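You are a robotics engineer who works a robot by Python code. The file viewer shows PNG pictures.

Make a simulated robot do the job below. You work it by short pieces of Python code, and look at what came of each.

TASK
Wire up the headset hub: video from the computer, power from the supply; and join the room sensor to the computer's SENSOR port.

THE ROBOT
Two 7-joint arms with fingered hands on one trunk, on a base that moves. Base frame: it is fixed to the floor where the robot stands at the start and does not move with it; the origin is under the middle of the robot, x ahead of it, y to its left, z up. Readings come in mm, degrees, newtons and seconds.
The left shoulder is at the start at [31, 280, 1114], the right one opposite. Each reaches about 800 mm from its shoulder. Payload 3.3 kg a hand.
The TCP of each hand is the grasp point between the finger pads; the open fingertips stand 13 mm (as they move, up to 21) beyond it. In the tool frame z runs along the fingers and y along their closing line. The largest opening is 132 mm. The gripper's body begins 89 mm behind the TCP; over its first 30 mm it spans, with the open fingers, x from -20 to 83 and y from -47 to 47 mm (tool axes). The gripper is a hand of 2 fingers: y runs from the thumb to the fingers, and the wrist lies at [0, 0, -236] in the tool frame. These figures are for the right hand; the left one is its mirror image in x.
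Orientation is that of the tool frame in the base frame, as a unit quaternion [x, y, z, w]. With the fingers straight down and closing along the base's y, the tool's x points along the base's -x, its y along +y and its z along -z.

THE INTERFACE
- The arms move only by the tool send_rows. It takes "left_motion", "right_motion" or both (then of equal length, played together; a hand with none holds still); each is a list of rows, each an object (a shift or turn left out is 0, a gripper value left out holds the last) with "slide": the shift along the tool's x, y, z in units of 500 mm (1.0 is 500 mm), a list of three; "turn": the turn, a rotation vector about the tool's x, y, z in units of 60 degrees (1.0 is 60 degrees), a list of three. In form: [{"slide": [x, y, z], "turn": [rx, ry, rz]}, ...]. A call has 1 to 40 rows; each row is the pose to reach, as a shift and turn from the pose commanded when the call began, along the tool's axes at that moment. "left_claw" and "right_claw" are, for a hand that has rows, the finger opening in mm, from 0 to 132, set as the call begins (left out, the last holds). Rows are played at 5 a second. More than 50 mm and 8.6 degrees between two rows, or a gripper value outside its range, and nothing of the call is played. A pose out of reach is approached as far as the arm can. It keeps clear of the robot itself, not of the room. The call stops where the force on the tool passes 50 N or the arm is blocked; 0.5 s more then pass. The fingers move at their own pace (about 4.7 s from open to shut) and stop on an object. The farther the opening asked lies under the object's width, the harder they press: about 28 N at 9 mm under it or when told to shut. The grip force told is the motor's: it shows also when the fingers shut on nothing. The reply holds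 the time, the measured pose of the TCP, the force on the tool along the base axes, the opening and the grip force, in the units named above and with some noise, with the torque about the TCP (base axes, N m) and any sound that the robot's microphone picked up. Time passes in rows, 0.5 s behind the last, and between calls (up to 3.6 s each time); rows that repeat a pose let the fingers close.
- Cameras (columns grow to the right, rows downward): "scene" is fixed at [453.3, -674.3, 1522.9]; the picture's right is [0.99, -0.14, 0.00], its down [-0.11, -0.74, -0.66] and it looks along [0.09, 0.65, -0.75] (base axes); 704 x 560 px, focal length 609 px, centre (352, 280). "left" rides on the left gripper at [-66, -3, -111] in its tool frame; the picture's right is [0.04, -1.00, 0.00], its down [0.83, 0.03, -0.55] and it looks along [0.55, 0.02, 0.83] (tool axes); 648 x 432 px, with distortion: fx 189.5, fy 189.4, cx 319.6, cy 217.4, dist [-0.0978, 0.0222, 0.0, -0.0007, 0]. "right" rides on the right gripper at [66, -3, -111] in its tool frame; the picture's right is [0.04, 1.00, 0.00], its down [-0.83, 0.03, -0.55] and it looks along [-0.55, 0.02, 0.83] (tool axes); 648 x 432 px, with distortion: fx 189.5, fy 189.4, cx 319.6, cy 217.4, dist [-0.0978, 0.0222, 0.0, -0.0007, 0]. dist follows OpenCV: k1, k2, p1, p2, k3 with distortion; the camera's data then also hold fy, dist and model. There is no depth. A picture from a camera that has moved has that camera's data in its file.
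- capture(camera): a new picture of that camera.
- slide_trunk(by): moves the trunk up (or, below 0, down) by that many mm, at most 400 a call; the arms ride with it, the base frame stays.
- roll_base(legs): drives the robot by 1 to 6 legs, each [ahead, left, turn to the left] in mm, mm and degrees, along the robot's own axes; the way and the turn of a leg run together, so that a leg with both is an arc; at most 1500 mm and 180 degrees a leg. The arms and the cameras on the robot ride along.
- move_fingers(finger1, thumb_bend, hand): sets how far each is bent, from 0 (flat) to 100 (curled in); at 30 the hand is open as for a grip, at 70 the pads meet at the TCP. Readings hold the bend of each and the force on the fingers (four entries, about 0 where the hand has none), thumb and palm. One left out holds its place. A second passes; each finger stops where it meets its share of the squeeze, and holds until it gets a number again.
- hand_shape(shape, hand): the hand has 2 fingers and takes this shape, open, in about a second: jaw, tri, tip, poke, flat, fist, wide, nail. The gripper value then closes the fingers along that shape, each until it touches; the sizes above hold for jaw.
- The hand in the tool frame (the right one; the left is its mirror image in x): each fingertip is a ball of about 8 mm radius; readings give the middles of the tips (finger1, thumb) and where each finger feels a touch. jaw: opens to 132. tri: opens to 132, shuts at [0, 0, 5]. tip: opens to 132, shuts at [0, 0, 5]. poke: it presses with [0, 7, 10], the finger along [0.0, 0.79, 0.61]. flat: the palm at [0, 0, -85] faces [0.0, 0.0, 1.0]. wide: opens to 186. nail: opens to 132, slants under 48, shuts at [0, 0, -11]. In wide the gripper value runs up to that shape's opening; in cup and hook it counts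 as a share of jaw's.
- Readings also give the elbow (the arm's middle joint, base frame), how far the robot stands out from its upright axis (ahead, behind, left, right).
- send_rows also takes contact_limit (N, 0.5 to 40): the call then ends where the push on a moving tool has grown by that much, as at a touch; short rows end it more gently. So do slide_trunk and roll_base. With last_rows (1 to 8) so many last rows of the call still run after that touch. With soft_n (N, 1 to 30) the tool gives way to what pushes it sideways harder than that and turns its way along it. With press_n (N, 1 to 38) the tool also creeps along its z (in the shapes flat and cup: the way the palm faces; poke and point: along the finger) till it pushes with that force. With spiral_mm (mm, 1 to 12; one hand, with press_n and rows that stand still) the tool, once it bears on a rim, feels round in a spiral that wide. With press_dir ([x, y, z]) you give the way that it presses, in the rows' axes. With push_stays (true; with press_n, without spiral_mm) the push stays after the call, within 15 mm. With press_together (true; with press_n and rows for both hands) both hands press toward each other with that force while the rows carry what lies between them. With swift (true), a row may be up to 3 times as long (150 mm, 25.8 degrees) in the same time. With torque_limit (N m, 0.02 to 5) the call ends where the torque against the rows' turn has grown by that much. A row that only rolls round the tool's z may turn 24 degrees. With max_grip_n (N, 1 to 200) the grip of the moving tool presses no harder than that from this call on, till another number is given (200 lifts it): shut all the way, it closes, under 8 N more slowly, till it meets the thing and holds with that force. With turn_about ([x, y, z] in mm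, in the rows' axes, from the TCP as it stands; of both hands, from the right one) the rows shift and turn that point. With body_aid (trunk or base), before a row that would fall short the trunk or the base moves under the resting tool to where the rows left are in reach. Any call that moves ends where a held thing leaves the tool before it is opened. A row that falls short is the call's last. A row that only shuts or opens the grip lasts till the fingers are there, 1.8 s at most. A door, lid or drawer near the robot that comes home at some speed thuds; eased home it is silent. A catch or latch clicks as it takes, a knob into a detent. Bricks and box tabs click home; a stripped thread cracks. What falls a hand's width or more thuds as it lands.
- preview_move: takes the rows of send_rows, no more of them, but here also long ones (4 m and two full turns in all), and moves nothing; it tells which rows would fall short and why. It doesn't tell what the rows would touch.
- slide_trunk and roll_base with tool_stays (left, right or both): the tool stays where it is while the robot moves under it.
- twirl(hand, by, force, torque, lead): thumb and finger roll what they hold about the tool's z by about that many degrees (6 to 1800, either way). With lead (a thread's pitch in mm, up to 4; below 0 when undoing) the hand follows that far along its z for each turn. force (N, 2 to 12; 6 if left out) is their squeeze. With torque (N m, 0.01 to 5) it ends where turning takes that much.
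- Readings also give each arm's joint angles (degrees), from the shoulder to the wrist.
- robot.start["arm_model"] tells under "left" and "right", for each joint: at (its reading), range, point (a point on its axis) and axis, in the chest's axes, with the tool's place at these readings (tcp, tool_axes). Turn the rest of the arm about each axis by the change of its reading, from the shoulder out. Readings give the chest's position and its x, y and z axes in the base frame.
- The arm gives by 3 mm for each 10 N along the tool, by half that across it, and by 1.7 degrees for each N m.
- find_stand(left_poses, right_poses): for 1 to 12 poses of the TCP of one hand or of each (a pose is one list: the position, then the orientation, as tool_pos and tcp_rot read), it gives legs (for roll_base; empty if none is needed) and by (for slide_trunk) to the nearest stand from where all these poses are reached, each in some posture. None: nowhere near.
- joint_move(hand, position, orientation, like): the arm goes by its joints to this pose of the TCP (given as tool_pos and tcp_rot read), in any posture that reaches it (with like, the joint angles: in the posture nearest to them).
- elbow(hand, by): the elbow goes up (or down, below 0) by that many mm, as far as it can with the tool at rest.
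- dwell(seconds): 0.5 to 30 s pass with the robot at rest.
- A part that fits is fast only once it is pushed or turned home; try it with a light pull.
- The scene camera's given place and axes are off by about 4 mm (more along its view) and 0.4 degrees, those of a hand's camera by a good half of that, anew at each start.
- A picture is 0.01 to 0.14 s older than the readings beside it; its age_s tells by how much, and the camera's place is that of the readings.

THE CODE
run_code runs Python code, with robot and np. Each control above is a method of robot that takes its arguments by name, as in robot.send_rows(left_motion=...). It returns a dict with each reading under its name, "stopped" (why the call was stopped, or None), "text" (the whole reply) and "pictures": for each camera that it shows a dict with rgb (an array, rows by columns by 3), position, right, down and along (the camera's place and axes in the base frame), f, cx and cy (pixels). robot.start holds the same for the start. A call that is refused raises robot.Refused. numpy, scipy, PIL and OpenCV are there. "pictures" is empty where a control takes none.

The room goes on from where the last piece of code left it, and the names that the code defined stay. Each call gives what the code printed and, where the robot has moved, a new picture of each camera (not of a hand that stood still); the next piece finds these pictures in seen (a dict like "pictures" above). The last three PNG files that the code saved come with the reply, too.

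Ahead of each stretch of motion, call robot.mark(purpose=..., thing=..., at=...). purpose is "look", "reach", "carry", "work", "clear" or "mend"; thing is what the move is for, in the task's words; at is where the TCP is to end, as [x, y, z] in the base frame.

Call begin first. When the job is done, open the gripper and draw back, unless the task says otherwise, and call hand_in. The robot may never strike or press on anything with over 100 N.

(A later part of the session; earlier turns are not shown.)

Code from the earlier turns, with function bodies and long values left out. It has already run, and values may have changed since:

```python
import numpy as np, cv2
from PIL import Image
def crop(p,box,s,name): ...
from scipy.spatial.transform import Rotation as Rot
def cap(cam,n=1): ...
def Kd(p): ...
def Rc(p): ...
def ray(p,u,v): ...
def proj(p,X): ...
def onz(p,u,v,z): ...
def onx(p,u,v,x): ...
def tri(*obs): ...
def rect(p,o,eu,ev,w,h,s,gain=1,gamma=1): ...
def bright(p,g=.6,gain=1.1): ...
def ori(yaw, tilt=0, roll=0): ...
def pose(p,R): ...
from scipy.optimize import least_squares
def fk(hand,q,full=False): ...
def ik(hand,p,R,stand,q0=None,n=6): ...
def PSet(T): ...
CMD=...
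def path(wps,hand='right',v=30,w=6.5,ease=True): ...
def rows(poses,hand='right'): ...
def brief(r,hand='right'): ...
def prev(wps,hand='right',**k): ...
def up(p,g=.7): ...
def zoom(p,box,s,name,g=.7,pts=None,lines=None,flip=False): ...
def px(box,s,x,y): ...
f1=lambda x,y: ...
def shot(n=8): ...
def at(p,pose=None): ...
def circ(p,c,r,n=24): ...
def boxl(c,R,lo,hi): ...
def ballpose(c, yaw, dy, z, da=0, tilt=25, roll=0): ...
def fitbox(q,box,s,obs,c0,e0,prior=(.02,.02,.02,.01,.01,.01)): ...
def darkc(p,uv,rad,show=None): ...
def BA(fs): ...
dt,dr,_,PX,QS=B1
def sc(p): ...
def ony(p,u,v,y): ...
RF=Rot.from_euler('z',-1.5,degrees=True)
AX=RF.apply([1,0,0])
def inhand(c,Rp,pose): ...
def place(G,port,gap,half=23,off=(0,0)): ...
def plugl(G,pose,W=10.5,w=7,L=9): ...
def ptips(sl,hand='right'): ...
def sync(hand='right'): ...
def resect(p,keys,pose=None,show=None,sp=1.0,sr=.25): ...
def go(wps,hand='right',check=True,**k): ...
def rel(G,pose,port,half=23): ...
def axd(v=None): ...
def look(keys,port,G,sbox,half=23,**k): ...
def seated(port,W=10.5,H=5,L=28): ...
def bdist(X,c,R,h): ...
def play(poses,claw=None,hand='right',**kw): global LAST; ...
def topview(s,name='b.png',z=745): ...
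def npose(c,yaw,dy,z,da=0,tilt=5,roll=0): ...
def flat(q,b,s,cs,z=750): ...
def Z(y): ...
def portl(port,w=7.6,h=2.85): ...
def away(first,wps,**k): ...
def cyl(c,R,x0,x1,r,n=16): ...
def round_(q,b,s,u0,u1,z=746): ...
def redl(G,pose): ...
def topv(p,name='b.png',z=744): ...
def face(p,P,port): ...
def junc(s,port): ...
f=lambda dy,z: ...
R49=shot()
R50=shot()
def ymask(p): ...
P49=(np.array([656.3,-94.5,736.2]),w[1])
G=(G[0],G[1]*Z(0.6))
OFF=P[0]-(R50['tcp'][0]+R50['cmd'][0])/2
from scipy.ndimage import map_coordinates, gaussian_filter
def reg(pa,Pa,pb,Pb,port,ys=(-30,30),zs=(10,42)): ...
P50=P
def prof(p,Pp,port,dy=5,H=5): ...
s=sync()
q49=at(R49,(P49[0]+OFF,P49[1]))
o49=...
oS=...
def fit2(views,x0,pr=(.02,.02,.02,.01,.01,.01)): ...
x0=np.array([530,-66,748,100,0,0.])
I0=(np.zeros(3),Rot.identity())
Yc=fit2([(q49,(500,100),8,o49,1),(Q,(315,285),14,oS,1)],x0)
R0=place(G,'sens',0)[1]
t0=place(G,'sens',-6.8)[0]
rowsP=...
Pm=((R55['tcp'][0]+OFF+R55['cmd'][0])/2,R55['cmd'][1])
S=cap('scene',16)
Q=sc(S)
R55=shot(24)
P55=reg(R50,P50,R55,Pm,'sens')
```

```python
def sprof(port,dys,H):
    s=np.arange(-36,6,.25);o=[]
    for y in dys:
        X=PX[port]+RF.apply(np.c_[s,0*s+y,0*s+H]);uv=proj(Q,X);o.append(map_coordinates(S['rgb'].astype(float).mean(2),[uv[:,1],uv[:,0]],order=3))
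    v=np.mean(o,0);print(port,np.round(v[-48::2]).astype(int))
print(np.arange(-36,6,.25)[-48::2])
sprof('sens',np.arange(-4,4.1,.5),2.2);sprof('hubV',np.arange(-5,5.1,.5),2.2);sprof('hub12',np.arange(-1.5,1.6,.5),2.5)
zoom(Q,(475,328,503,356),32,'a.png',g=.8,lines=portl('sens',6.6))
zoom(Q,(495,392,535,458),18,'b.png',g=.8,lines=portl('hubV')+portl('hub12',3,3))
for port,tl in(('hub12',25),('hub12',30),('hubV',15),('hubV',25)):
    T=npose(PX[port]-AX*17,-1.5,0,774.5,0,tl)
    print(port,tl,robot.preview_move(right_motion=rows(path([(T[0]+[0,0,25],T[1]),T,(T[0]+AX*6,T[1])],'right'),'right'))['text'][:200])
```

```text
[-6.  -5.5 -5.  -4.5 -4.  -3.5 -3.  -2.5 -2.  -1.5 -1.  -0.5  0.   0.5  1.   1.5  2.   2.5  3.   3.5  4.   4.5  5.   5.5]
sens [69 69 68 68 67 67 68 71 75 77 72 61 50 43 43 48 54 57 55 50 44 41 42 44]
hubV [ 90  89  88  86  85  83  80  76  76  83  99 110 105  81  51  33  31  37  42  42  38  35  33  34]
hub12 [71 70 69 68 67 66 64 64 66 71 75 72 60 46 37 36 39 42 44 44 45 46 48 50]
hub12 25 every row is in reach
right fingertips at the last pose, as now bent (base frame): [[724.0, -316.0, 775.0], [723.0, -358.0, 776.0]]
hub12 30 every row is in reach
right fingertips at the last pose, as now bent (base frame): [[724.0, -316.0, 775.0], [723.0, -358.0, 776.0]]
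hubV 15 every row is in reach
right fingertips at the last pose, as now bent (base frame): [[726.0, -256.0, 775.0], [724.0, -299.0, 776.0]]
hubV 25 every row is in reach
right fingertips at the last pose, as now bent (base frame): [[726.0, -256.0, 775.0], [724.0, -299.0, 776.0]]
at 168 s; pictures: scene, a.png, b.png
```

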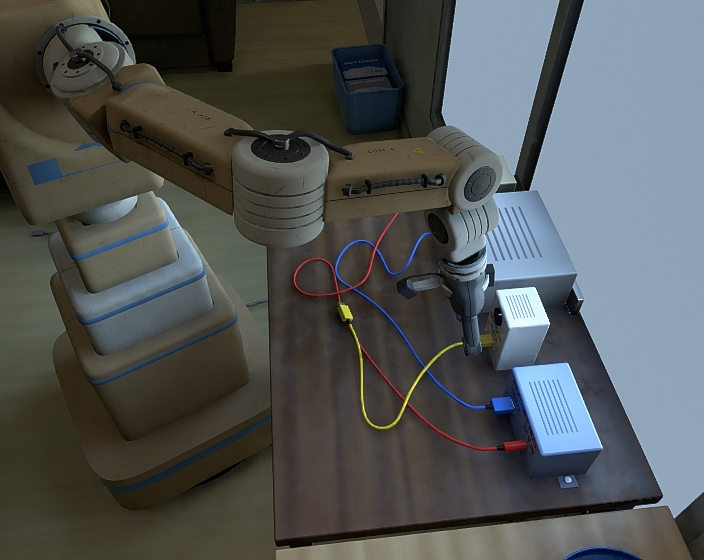

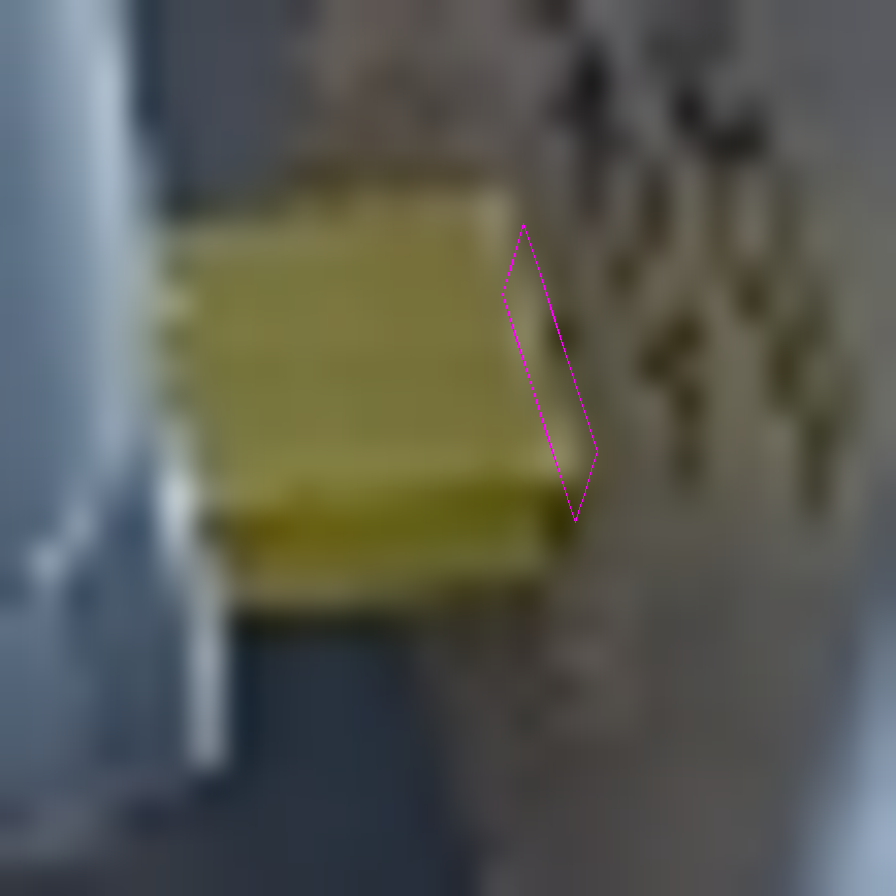

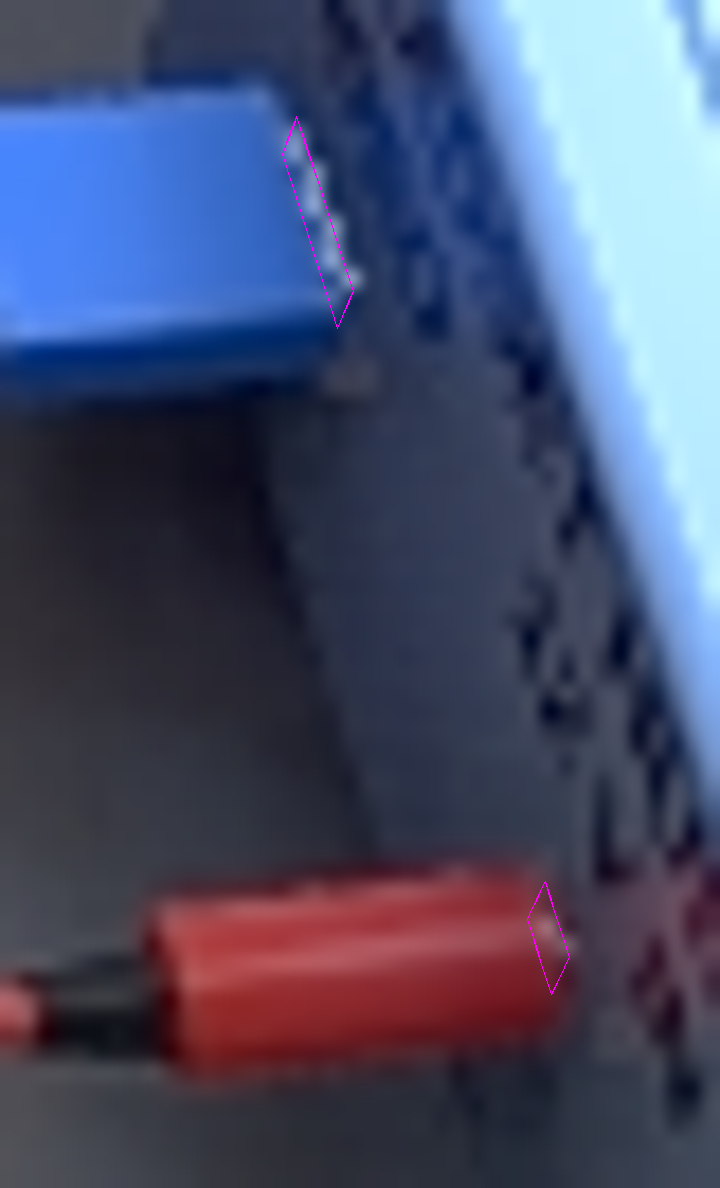

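```python
T=npose(PX['hubV']-AX*17,-1.5,0,775,0,16)
robot.mark(purpose='reach',thing='video plug at the hub',at=[float(x) for x in T[0]])
r=go([(T[0]+[-14,6,26],T[1]),(T[0]+[-4,0,13],T[1]),T],claw=30)
R56=shot();Pm=((R56['tcp'][0]+OFF+R56['cmd'][0])/2,R56['cmd'][1])
zoom(at(R56,Pm),(180,150,460,320),5,'a.png',g=.55,lines=seated('hubV')+seated('hub12',6,6,29))
S=cap('scene',16);Q=sc(S);zoom(Q,(420,205,480,260),16,'b.png',g=.8,lines=portl('c3'))
```

```text
t 169.9 stopped None
{'tool_pos': [721.2, -277.4, 765.9], 'tcp_rot': [0.011, 0.99, -0.003, 0.138], 'contact_force': [0.6, 0.0, 0.4], 'torque': [0.01, 0.0, 0.01], 'opening': 29.1, 'grip_force': 0.0, 'shape': 'nail', 'bend': [66.0, 50.0], 'finger forces': [0.1, 0.0, 0.0, 0.0, 0.0, 0.1], 'fingertips': [[-0.1, 23.0, -10.8], [0.0, -22.5, -12.1]], 'joint angles': [97.7, 76.5, -119.4, 48.0, -54.9, 16.5, 4.0]}
>> right joints allow a turn about the tool's z of: [180.0, -180.0]
err [-0.7  1.3  1.7] [-0.16  0.13  0.2 ]
at 170 s; pictures: scene, right, a.png, b.png
```

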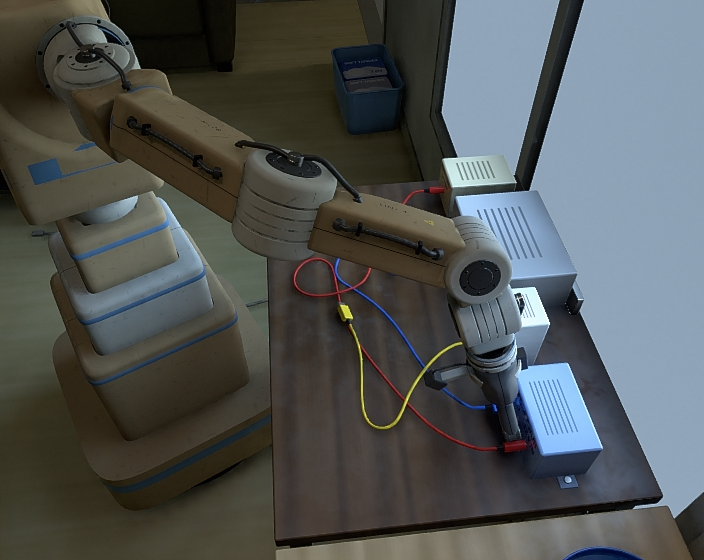

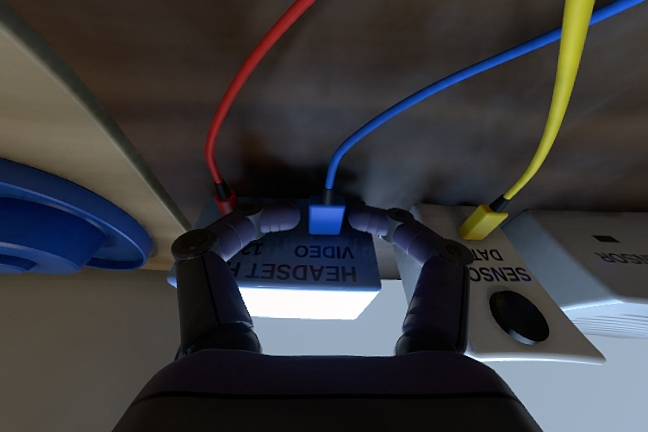

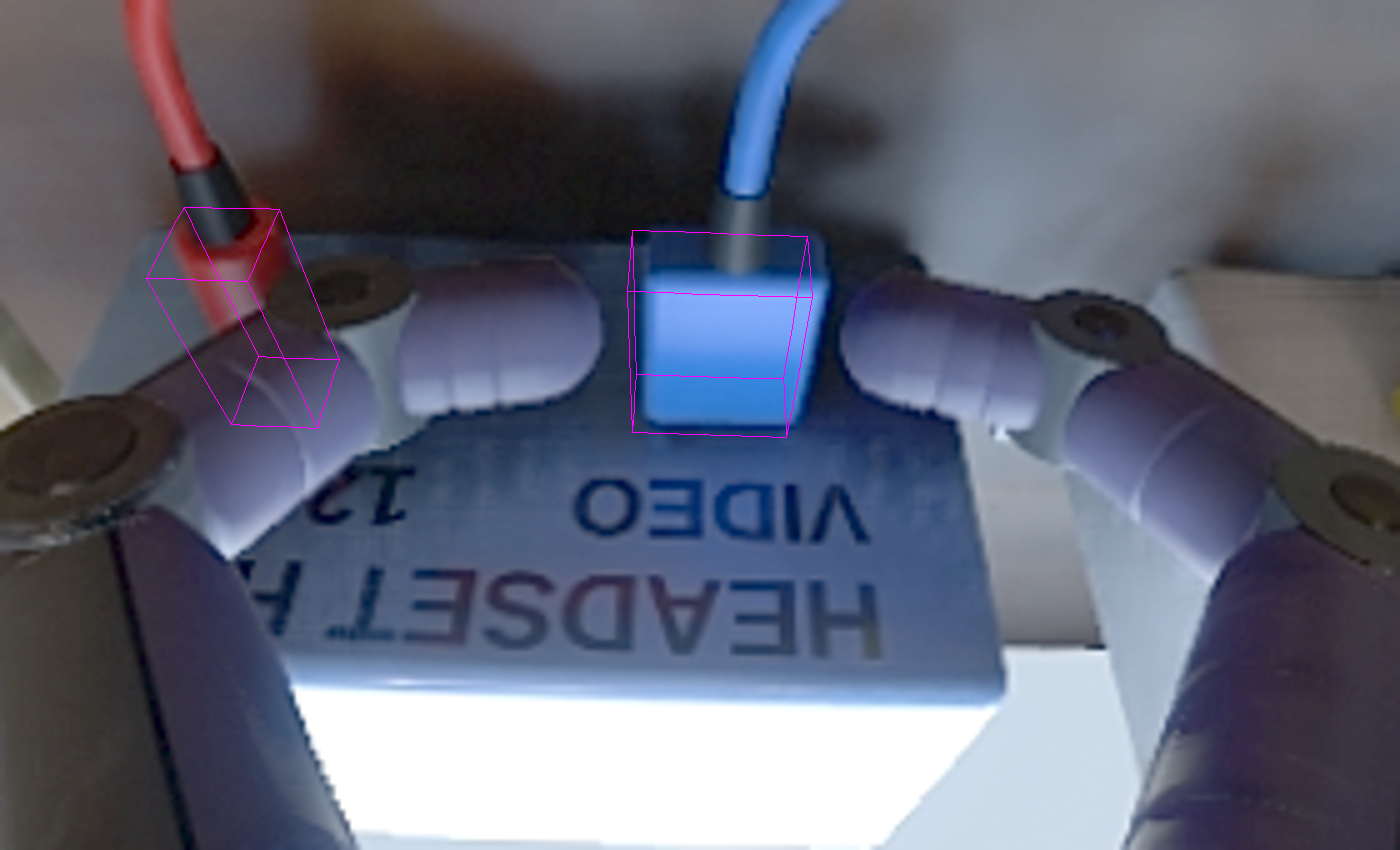

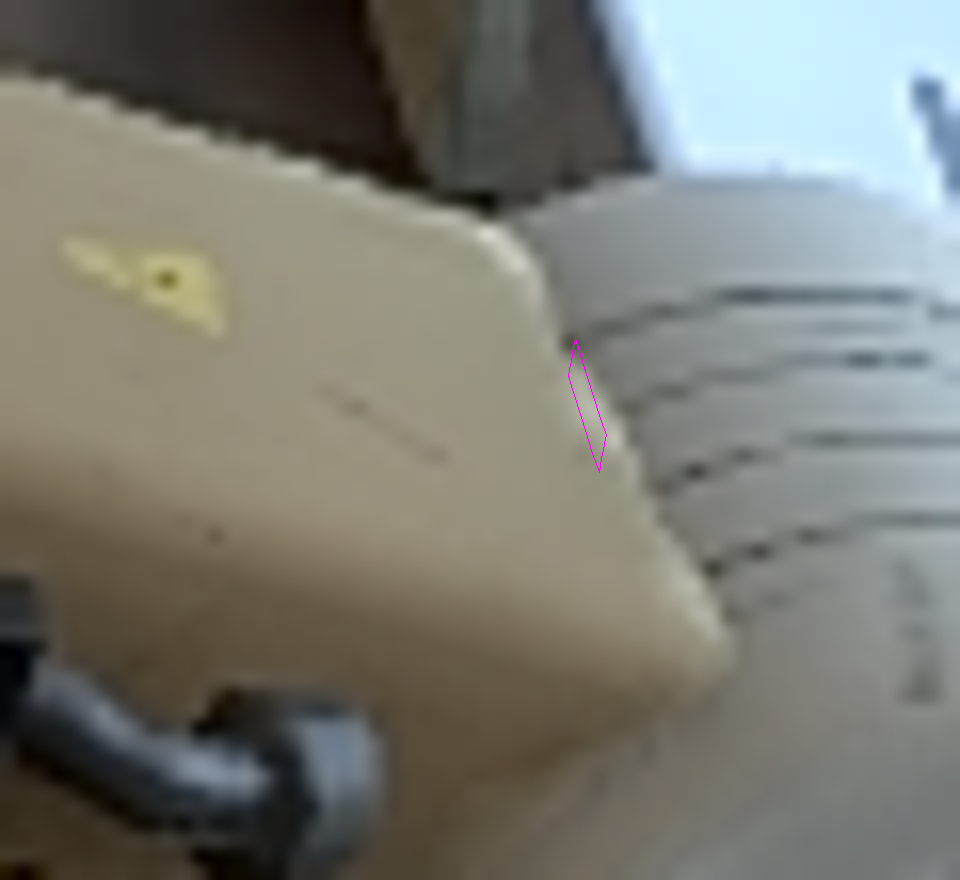

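```python
P56=(Pm[0]+[0,-1.7,0],Pm[1]);_=prof(R56,P56,'hubV')
robot.mark(purpose='work',thing='video plug at the hub',at=[float(x) for x in T[0]+AX*3])
T2=(T[0]+[0,2.1,-.5],T[1])
r=play([T2]*4,claw=0,max_grip_n=28)
r=go([],hold=6,press_n=18,press_dir=axd())
R57=shot();Pm=(R57['tcp'][0]+OFF+[0,-1.7,0],R57['tcp'][1])
P57=reg(R56,P56,R57,Pm,'hubV',ys=(-30,20),zs=(10,40));_=prof(R57,P57,'hubV');print(P57[0]-P56[0])
Image.fromarray(np.hstack([face(R56,P56,'hubV'),face(R57,P57,'hubV')])).resize((1800,756),Image.BICUBIC).save('a.png')
```

```text
rear -28.75 front -2.75
t 171.2 stopped None
{'tool_pos': [722.1, -275.8, 765.0], 'tcp_rot': [0.011, 0.99, -0.003, 0.138], 'contact_force': [0.1, -1.3, -0.6], 'mean force': [-0.17, -0.18, 0.01], 'torque': [0.0, 0.0, -0.01], 'opening': 15.5, 'grip_force': 28.2, 'shape': 'nail', 'bend': [72.0, 54.0], 'finger forces': [21.8, 0.1, 0.0, 0.0, 22.9, 0.1], 'fingertips': [[0.1, 14.3, -10.9], [0.4, -18.1, -12.4]], 'touch': [[-1.1, 9.0, -8.7], [0.1, -11.3, -8.3]], 'joint angles': [97.9, 76.7, -119.1, 48.8, -55.2, 15.8, 4.4]}
>> right joints allow a turn about the tool's z of: [180.0, -180.0]
err [0.2 0.8 1.3] [-0.16  0.13  0.2 ]
t 172.6 stopped None
{'tool_pos': [724.5, -277.5, 765.2], 'tcp_rot': [0.011, 0.991, -0.003, 0.134], 'contact_force': [-18.2, 3.4, 3.7], 'mean force': [-14.35, 2.52, 2.13], 'torque': [-0.02, -0.13, 0.01], 'opening': 15.2, 'grip_force': 28.5, 'shape': 'nail', 'bend': [72.0, 54.0], 'finger forces': [27.1, 0.1, 0.0, 0.0, 24.0, 0.1], 'fingertips': [[-0.2, 15.2, -10.7], [0.2, -17.5, -12.5]], 'touch': [[-1.4, 10.0, -7.1], [-0.9, -11.6, -8.4]], 'joint angles': [96.0, 73.8, -119.9, 44.0, -54.6, 19.1, 4.1]}
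>> right joints allow a turn about the tool's z of: [220.0, -180.0]
err [ 2.6 -0.9  1.5] [-0.16  0.6   0.2 ]
reg [0.01 1.69 0.  ] 0.24
rear -29.25 front -1.5
[2.88 1.46 0.03]
at 173 s; pictures: scene, right, a.png
```

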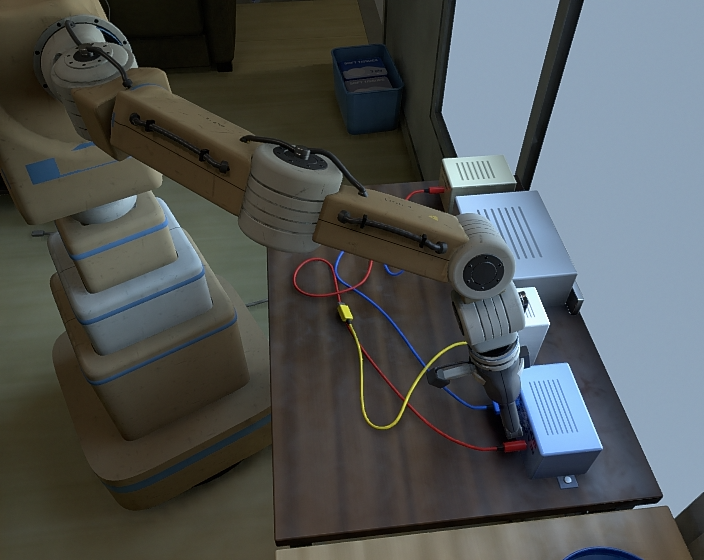

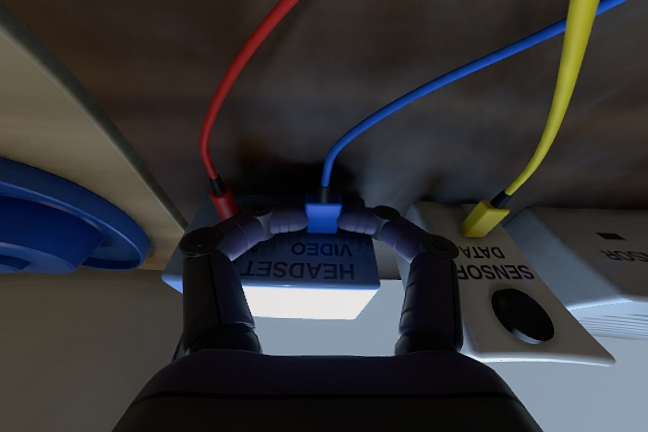

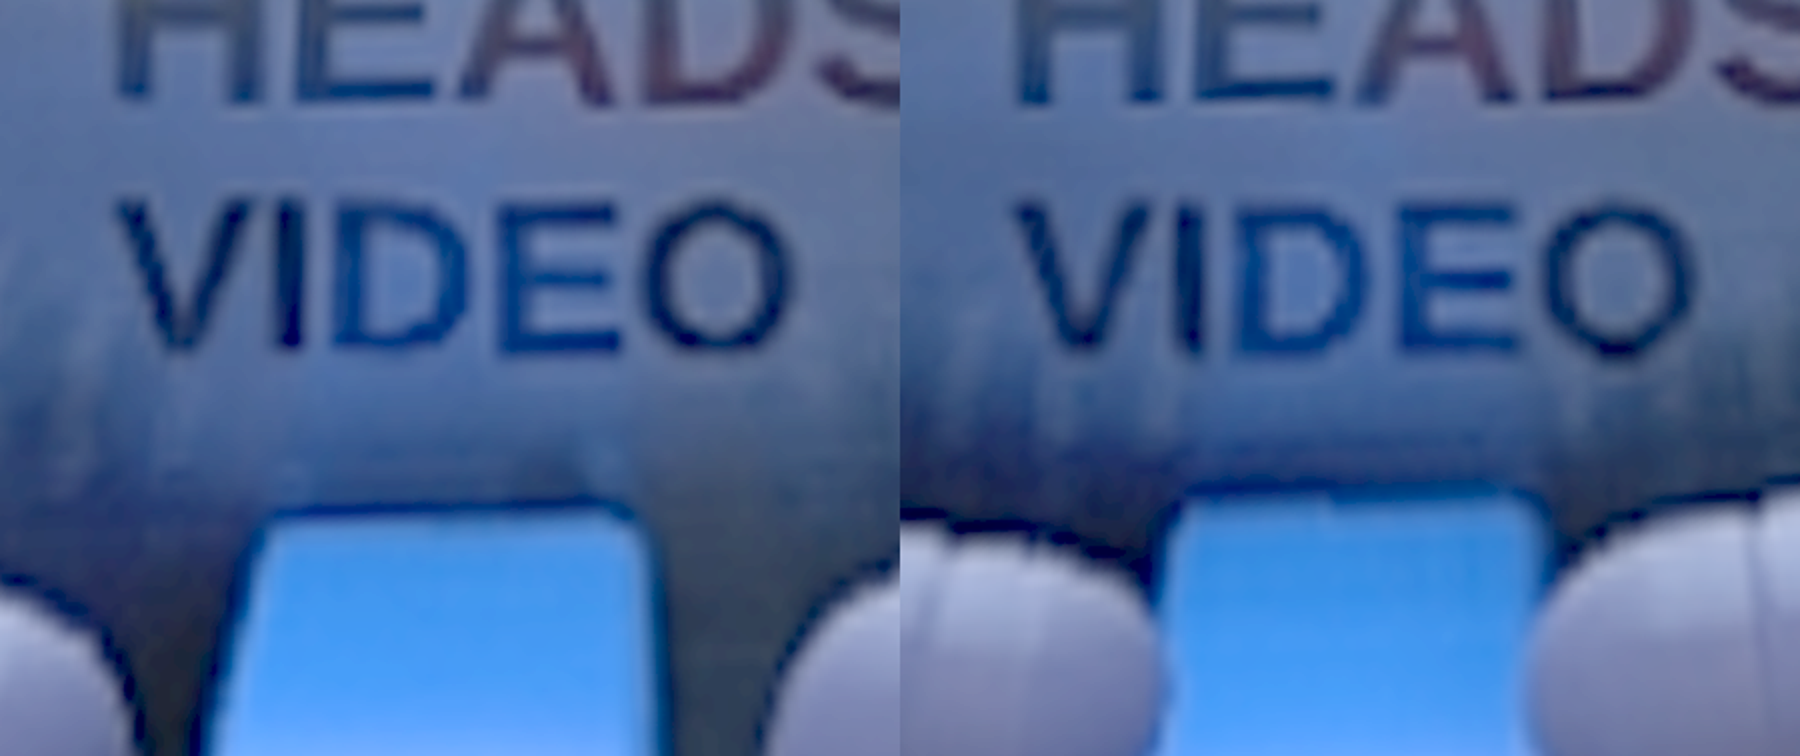

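```python
def onx(q,u,v,x):
    a=onz(q,u,v,0.);b=q['position'];return b+(a-b)*(x-b[0])/(a[0]-b[0])
q0=at(R56)
for n,u,x in(('disc',(1100,322),9),('knuckle',(1375,495),11),('edge',(1170,330),0),('edge',(1250,395),0),('edge',(1310,445),0),('edge',(1040,300),0),('edge',(900,268),0),('tip',(840,325),0),('tdisc',(345,292),9)):
    print(n,onx(q0,*px((180,150),5,*u),x))
s=sync()
```

```text
disc [  9.    43.03 -20.79]
knuckle [ 11.    57.31 -51.19]
edge [ 0.   59.88 -7.79]
edge [  0.    64.19 -21.77]
edge [  0.    66.92 -31.01]
edge [ 0.   44.07 -1.3 ]
edge [ 0.   26.09  6.13]
tip [ 0.   15.68 -9.19]
tdisc [  9.   -42.19 -19.52]
sync 15 res 0.46 vs measured [7.37 2.21 0.07] [ 0.16 -0.69 -0.  ]
at 173 s; pictures: scene
```

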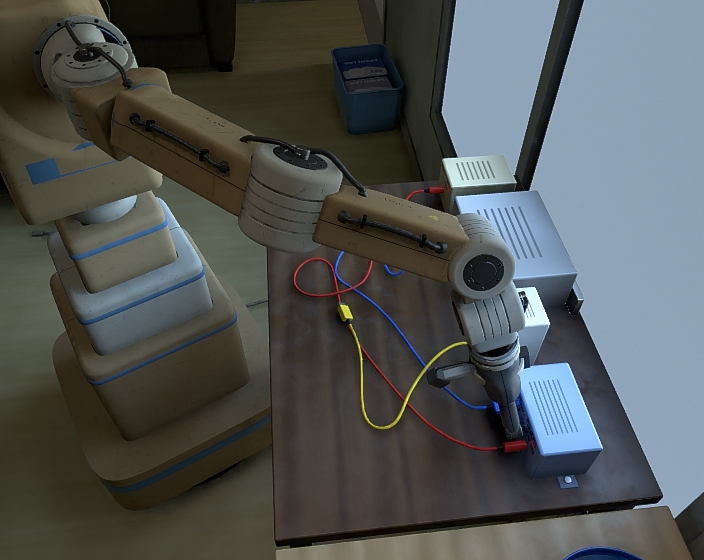

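```python
OFH=OFF+[0,-1.7,0]
CMD['right']=(s[0]+OFH,s[1])
t0=T2[0]+[0,-1.7,0]+AX*1.6;R0=T2[1]
Tr=npose(PX['hub12']-AX*18,-1.5,0,774.7,0,30,10)
print(robot.preview_move(right_motion=rows(path([(Tr[0]+[0,0,25],Tr[1]),Tr,(Tr[0]+AX*10,Tr[1])],'right'),'right'))['text'][:300])
from scipy.spatial.transform import Slerp
sl=Slerp([0,1],Rot.concatenate([R0,Tr[1]]))
rowsP=[(t0,R0),(t0-AX*.2,R0),(t0-AX*.5+[0,0,1],R0),(t0-AX*1+[0,0,8],R0),(t0+[-3,-1,18],sl(.1)),(t0+[-5,-14,25],sl(.35)),(t0+[-5,-35,26],sl(.65)),(Tr[0]+[-5,6,22],sl(.9)),(Tr[0]+[-3,0,15],Tr[1])]
ok='every row' in robot.preview_move(right_motion=rows(rowsP+[Tr,(Tr[0]+AX*10,Tr[1])],'right'))['text'];print(ok)
if ok:
    robot.mark(purpose='reach',thing='power plug at the hub',at=[float(x) for x in Tr[0]])
    r=play(rowsP,claw=27)
    R58=shot();Pm=((R58['tcp'][0]+OFH+R58['cmd'][0])/2,R58['cmd'][1])
    zoom(at(R58,Pm),(180,130,460,300),5,'a.png',g=.55,lines=seated('hubV')+seated('hub12',6,6,29),pts=[PX['hub12']-AX*d for d in(0,15,30,42)])
```

```text
every row is in reach
right fingertips at the last pose, as now bent (base frame): [[727.0, -320.0, 778.0], [725.0, -352.0, 773.0]]
True
t 175.0 stopped None
{'tool_pos': [719.4, -334.0, 778.5], 'tcp_rot': [0.036, 0.963, 0.078, 0.257], 'contact_force': [0.3, 0.8, -0.3], 'torque': [0.0, -0.02, -0.02], 'opening': 26.8, 'grip_force': 0.0, 'shape': 'nail', 'bend': [67.0, 51.0], 'finger forces': [0.0, 0.1, 0.0, 0.0, 0.0, 0.1], 'fingertips': [[-0.3, 21.1, -11.2], [0.1, -21.6, -12.0]], 'joint angles': [89.6, 86.8, -118.5, 43.9, -33.3, 33.7, 6.1]}
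>> right joints allow a turn about the tool's z of: [170.0, -180.0]
err [ 0.3  2.5 -1.7] [-0.29  0.26 -0.15]
at 175 s; pictures: scene, right, a.png
```

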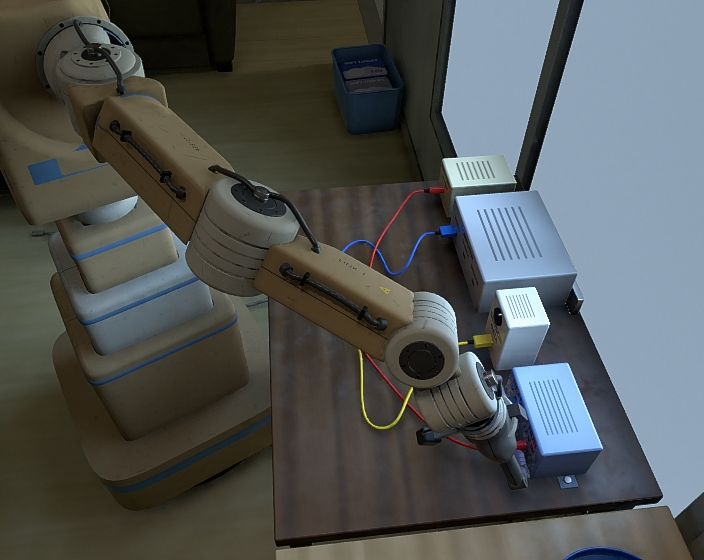

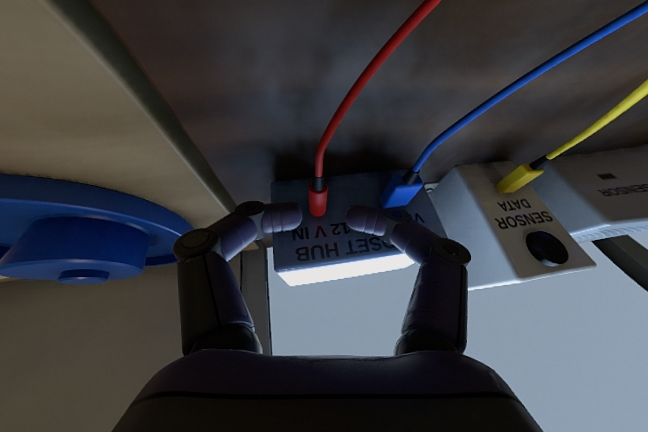

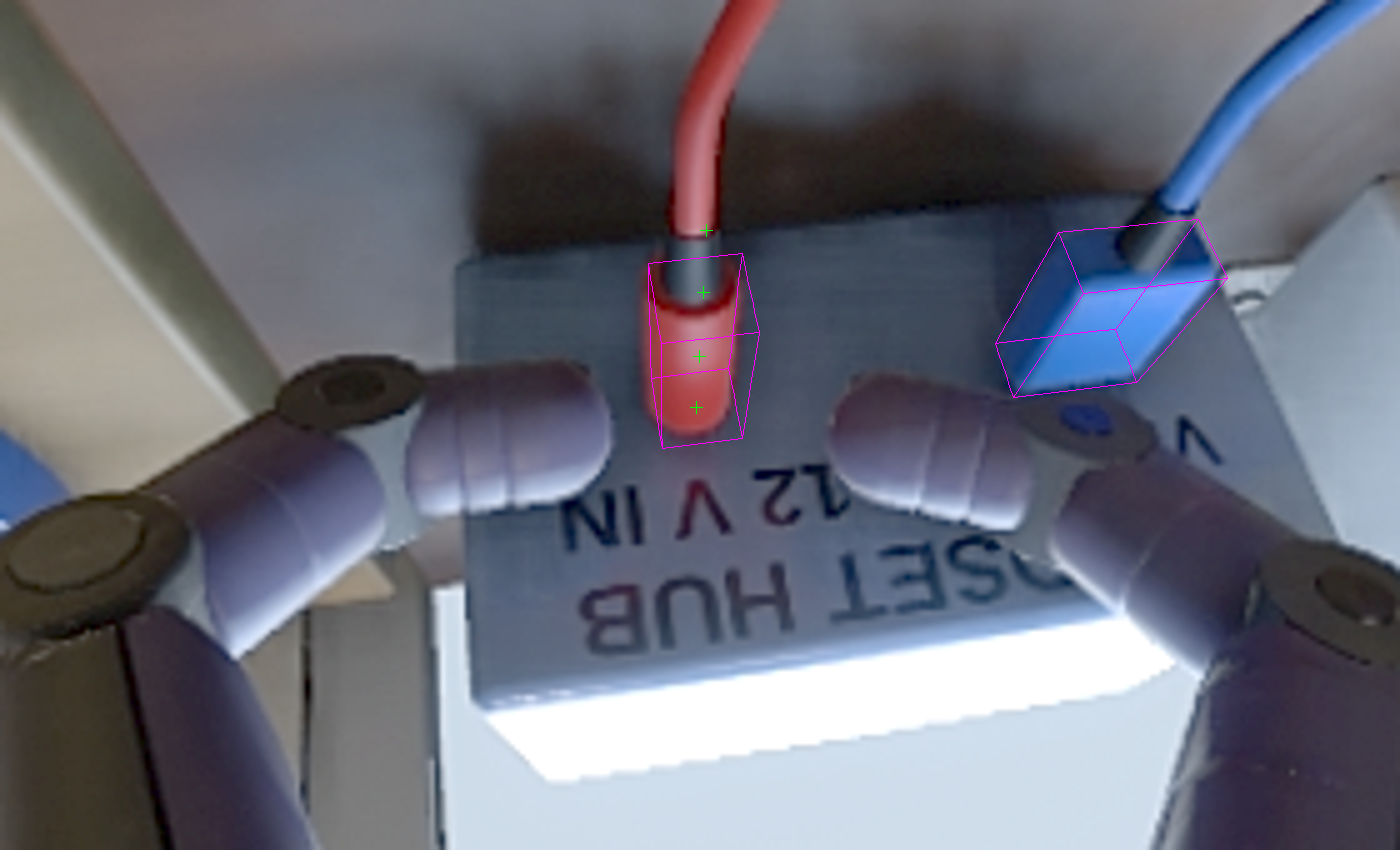

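```python
S=cap('scene',16);Q=sc(S);zoom(Q,(415,175,475,250),14,'b.png',g=.8)
P58=(Pm[0]+[0,1.2,0],Pm[1])
T2=(Tr[0]+[0,-.5,0],Tr[1])
r=play([(T2[0]+[-2,0,9],Tr[1]),(T2[0]+[-.7,0,3],Tr[1]),T2],claw=20)
R59=shot()
robot.mark(purpose='work',thing='power plug at the hub',at=[float(x) for x in T2[0]+AX*3])
r=play([T2]*3,claw=0,max_grip_n=28)
assert r['right_opening']>3.5
r=go([],hold=6,press_n=17,press_dir=axd())
R60=shot()
P59=reg(R58,P58,R59,(R59['tcp'][0]+OFH+[0,1.2,0],R59['tcp'][1]),'hub12',ys=(-20,20),zs=(12,40))
P60=reg(R58,P58,R60,(R60['tcp'][0]+OFH+[0,1.2,0],R60['tcp'][1]),'hub12',ys=(-20,20),zs=(12,40))
_=prof(R59,P59,'hub12',1,6);_=prof(R60,P60,'hub12',1,6)
Image.fromarray(np.hstack([face(R59,P59,'hub12'),face(R60,P60,'hub12')])).resize((1800,756),Image.BICUBIC).save('a.png')
s=sync()
```

```text
t 176.3 stopped None
{'tool_pos': [722.2, -335.2, 764.3], 'tcp_rot': [0.036, 0.963, 0.078, 0.257], 'contact_force': [0.0, -0.4, -0.5], 'torque': [0.01, -0.02, 0.0], 'opening': 18.8, 'grip_force': 0.2, 'shape': 'nail', 'bend': [70.0, 54.0], 'finger forces': [0.0, 0.0, 0.0, 0.0, 0.0, 0.0], 'fingertips': [[-0.3, 17.8, -10.8], [0.5, -18.3, -10.3]], 'joint angles': [83.6, 85.1, -119.5, 42.8, -25.4, 35.8, 12.1]}
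>> right joints allow a turn about the tool's z of: [190.0, -190.0]
err [ 0.1  1.8 -0.9] [-0.29  0.26 -0.15]
t 177.8 stopped None
{'tool_pos': [722.4, -334.9, 764.6], 'tcp_rot': [0.036, 0.962, 0.079, 0.257], 'contact_force': [0.9, 0.6, 0.0], 'mean force': [0.25, 0.05, 0.4], 'torque': [0.05, 0.0, 0.01], 'opening': 6.1, 'grip_force': 28.1, 'shape': 'nail', 'bend': [74.0, 58.0], 'finger forces': [21.9, 0.0, 0.0, 0.0, 22.3, 0.1], 'fingertips': [[0.8, 9.5, -11.1], [-0.4, -12.2, -12.5]], 'touch': [[-1.6, 5.0, -8.5], [-0.6, -7.0, -10.0]], 'joint angles': [83.8, 85.2, -119.4, 42.9, -25.6, 35.8, 11.9]}
>> right joints allow a turn about the tool's z of: [190.0, -190.0]
err [ 0.3  2.1 -0.6] [-0.17  0.23 -0.13]
t 179.2 stopped None
{'tool_pos': [726.3, -334.7, 765.5], 'tcp_rot': [0.037, 0.963, 0.08, 0.254], 'contact_force': [-16.1, 5.1, -0.4], 'mean force': [-13.88, 3.83, -0.07], 'torque': [-0.05, -0.12, 0.04], 'opening': 6.9, 'grip_force': 28.1, 'shape': 'nail', 'bend': [74.0, 89.0], 'finger forces': [28.8, 0.1, 0.0, 0.0, 25.3, 0.0], 'fingertips': [[0.4, 12.1, -12.4], [0.3, -11.5, -13.0]], 'touch': [[-1.3, 5.0, -8.7], [-0.6, -5.7, -9.6]], 'joint angles': [81.1, 82.5, -119.9, 38.7, -23.5, 38.7, 14.2]}
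>> right joints allow a turn about the tool's z of: [180.0, -200.0]
err [4.2 2.3 0.3] [-0.02  0.6  -0.18]
reg [-0.56  1.09  0.75] 0.29
reg [-1.48 -0.04 -1.07] 0.29
rear -32.75 front -4.0
rear -30.5 front -1.5
sync 15 res 0.44 vs measured [ 6.05 -0.28  0.09] [-0.05 -0.65 -0.03]
at 179 s; pictures: scene, right, b.png, a.png
```

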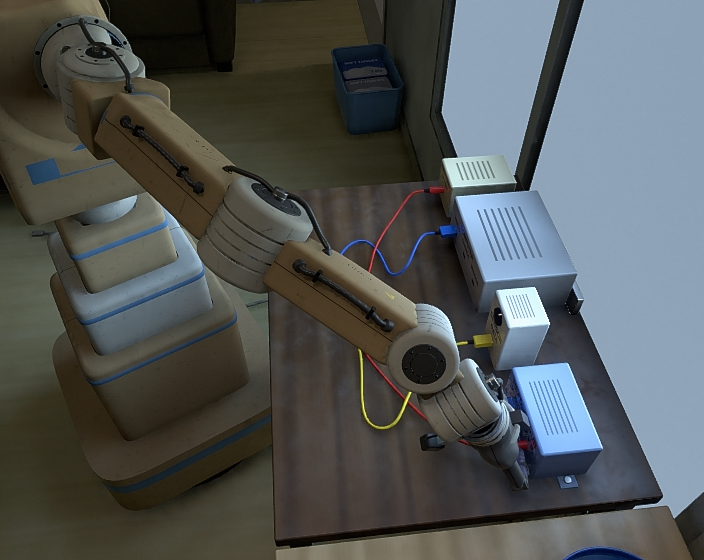

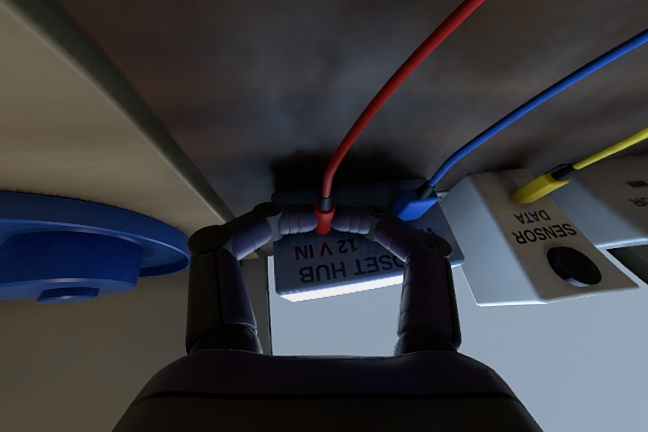

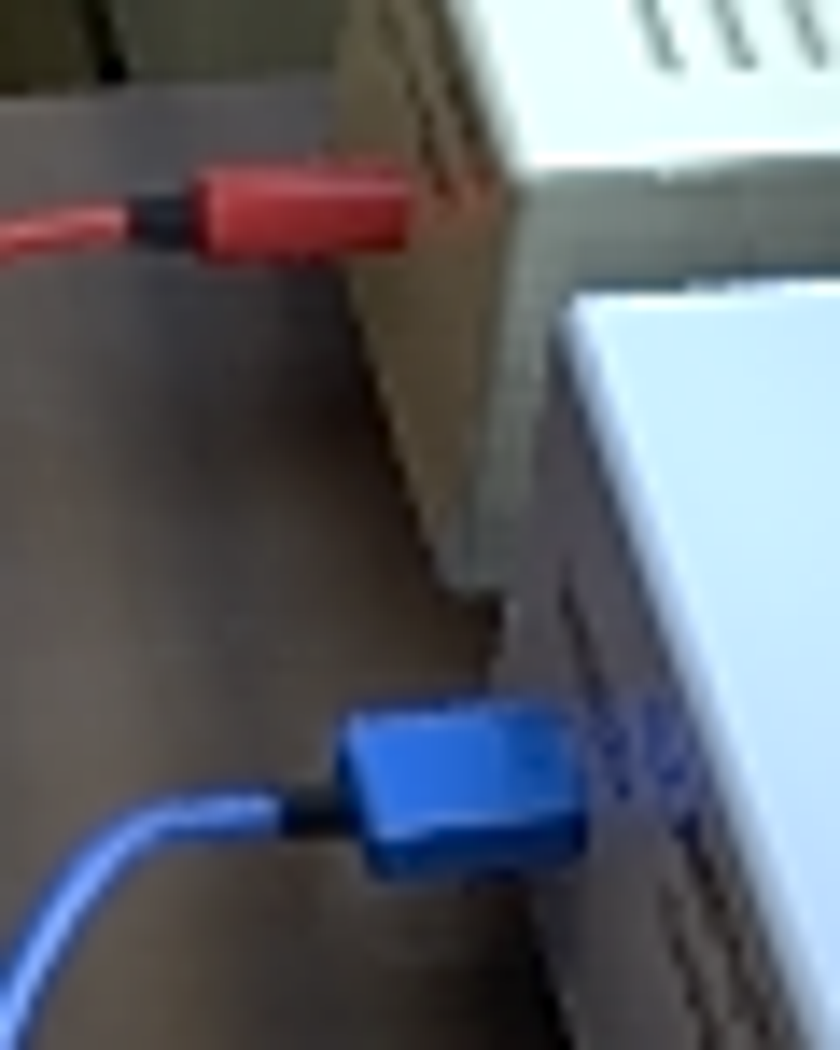

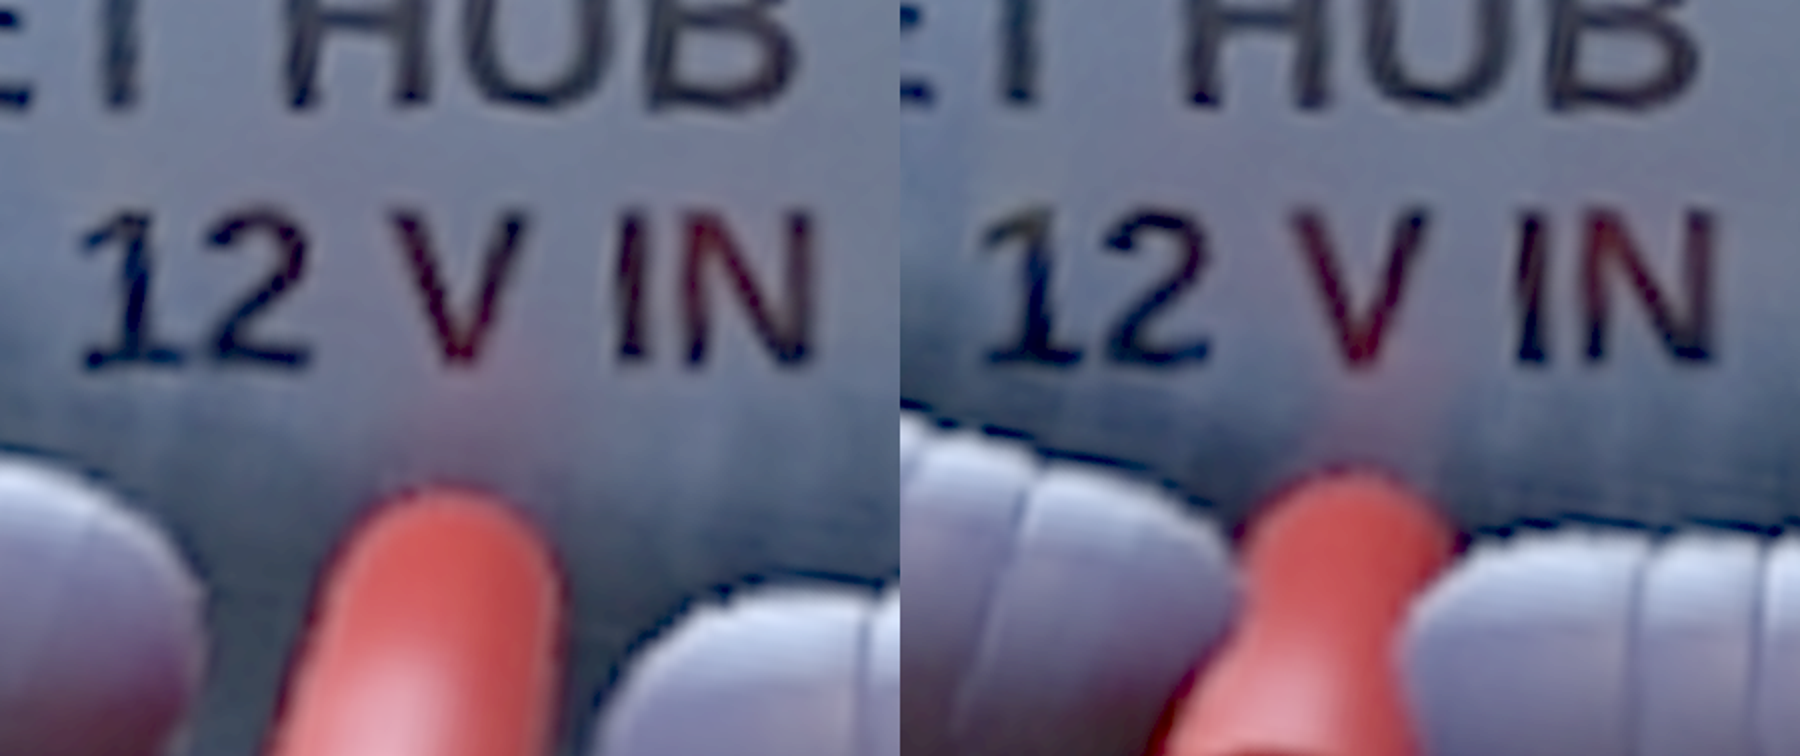

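```python
CMD['right']=(s[0]+OFH,s[1])
t0=T2[0]+AX*2.4;R0=T2[1]
cY=np.array([528.8,-69.8,748.7]);yY=102
H=npose(cY,yY,-4,768,-2.5,9)
H=(H[0]+(OFH-OFF),H[1])
first=[(t0,R0),(t0-AX*.2,R0),(t0-AX*.5+[0,0,2],R0),(t0-AX*1.5+[0,0,10],R0),(t0+[-5,0,22],R0)]
sl=Slerp([0,1],Rot.concatenate([R0,H[1]]))
A=first[-1][0];B=H[0];C1=A+[-25,5,35];C2=B+[5,-15,55]
us=np.linspace(0,1,17)[1:]
rest=[((1-u)**3*A+3*(1-u)**2*u*C1+3*(1-u)*u*u*C2+u**3*B,sl(min(1,u*1.06))) for u in us]
robot.mark(purpose='reach',thing='other plug of the sensor cable',at=[float(x) for x in npose(cY,yY,-20,749.5,-2.5,9)[0]])
r=play(first+rest,claw=40)
CMD['right']=(CMD['right'][0]-OFH+OFF,CMD['right'][1])
R61=shot();P61=((R61['tcp'][0]+OFF+R61['cmd'][0])/2,R61['cmd'][1])
zoom(at(R61,P61),(255,130,385,250),9,'a.png',g=.7,lines=plugl(I0,Yc,8.75,6,9))
S=cap('scene',16);Q=sc(S);zoom(Q,(455,315,545,465),8,'c.png')
```

```text
t 184.4 stopped None
{'tool_pos': [532.6, -66.9, 755.4], 'tcp_rot': [0.775, -0.627, -0.062, -0.049], 'contact_force': [0.3, -0.9, -0.5], 'torque': [0.0, -0.01, -0.03], 'opening': 40.4, 'grip_force': 0.0, 'shape': 'nail', 'bend': [62.0, 45.0], 'finger forces': [0.0, 0.0, 0.0, 0.0, 0.0, 0.0], 'fingertips': [[0.1, 27.3, -10.9], [-0.9, -29.0, -12.0]], 'joint angles': [92.2, 89.8, -103.9, 114.9, -71.3, 1.2, -54.1]}
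>> right joints allow a turn about the tool's z of: [220.0, -110.0]
err [-0.1  4.5 -1.5] [0.04 0.11 0.06]
at 184 s; pictures: scene, right, a.png, c.png
```

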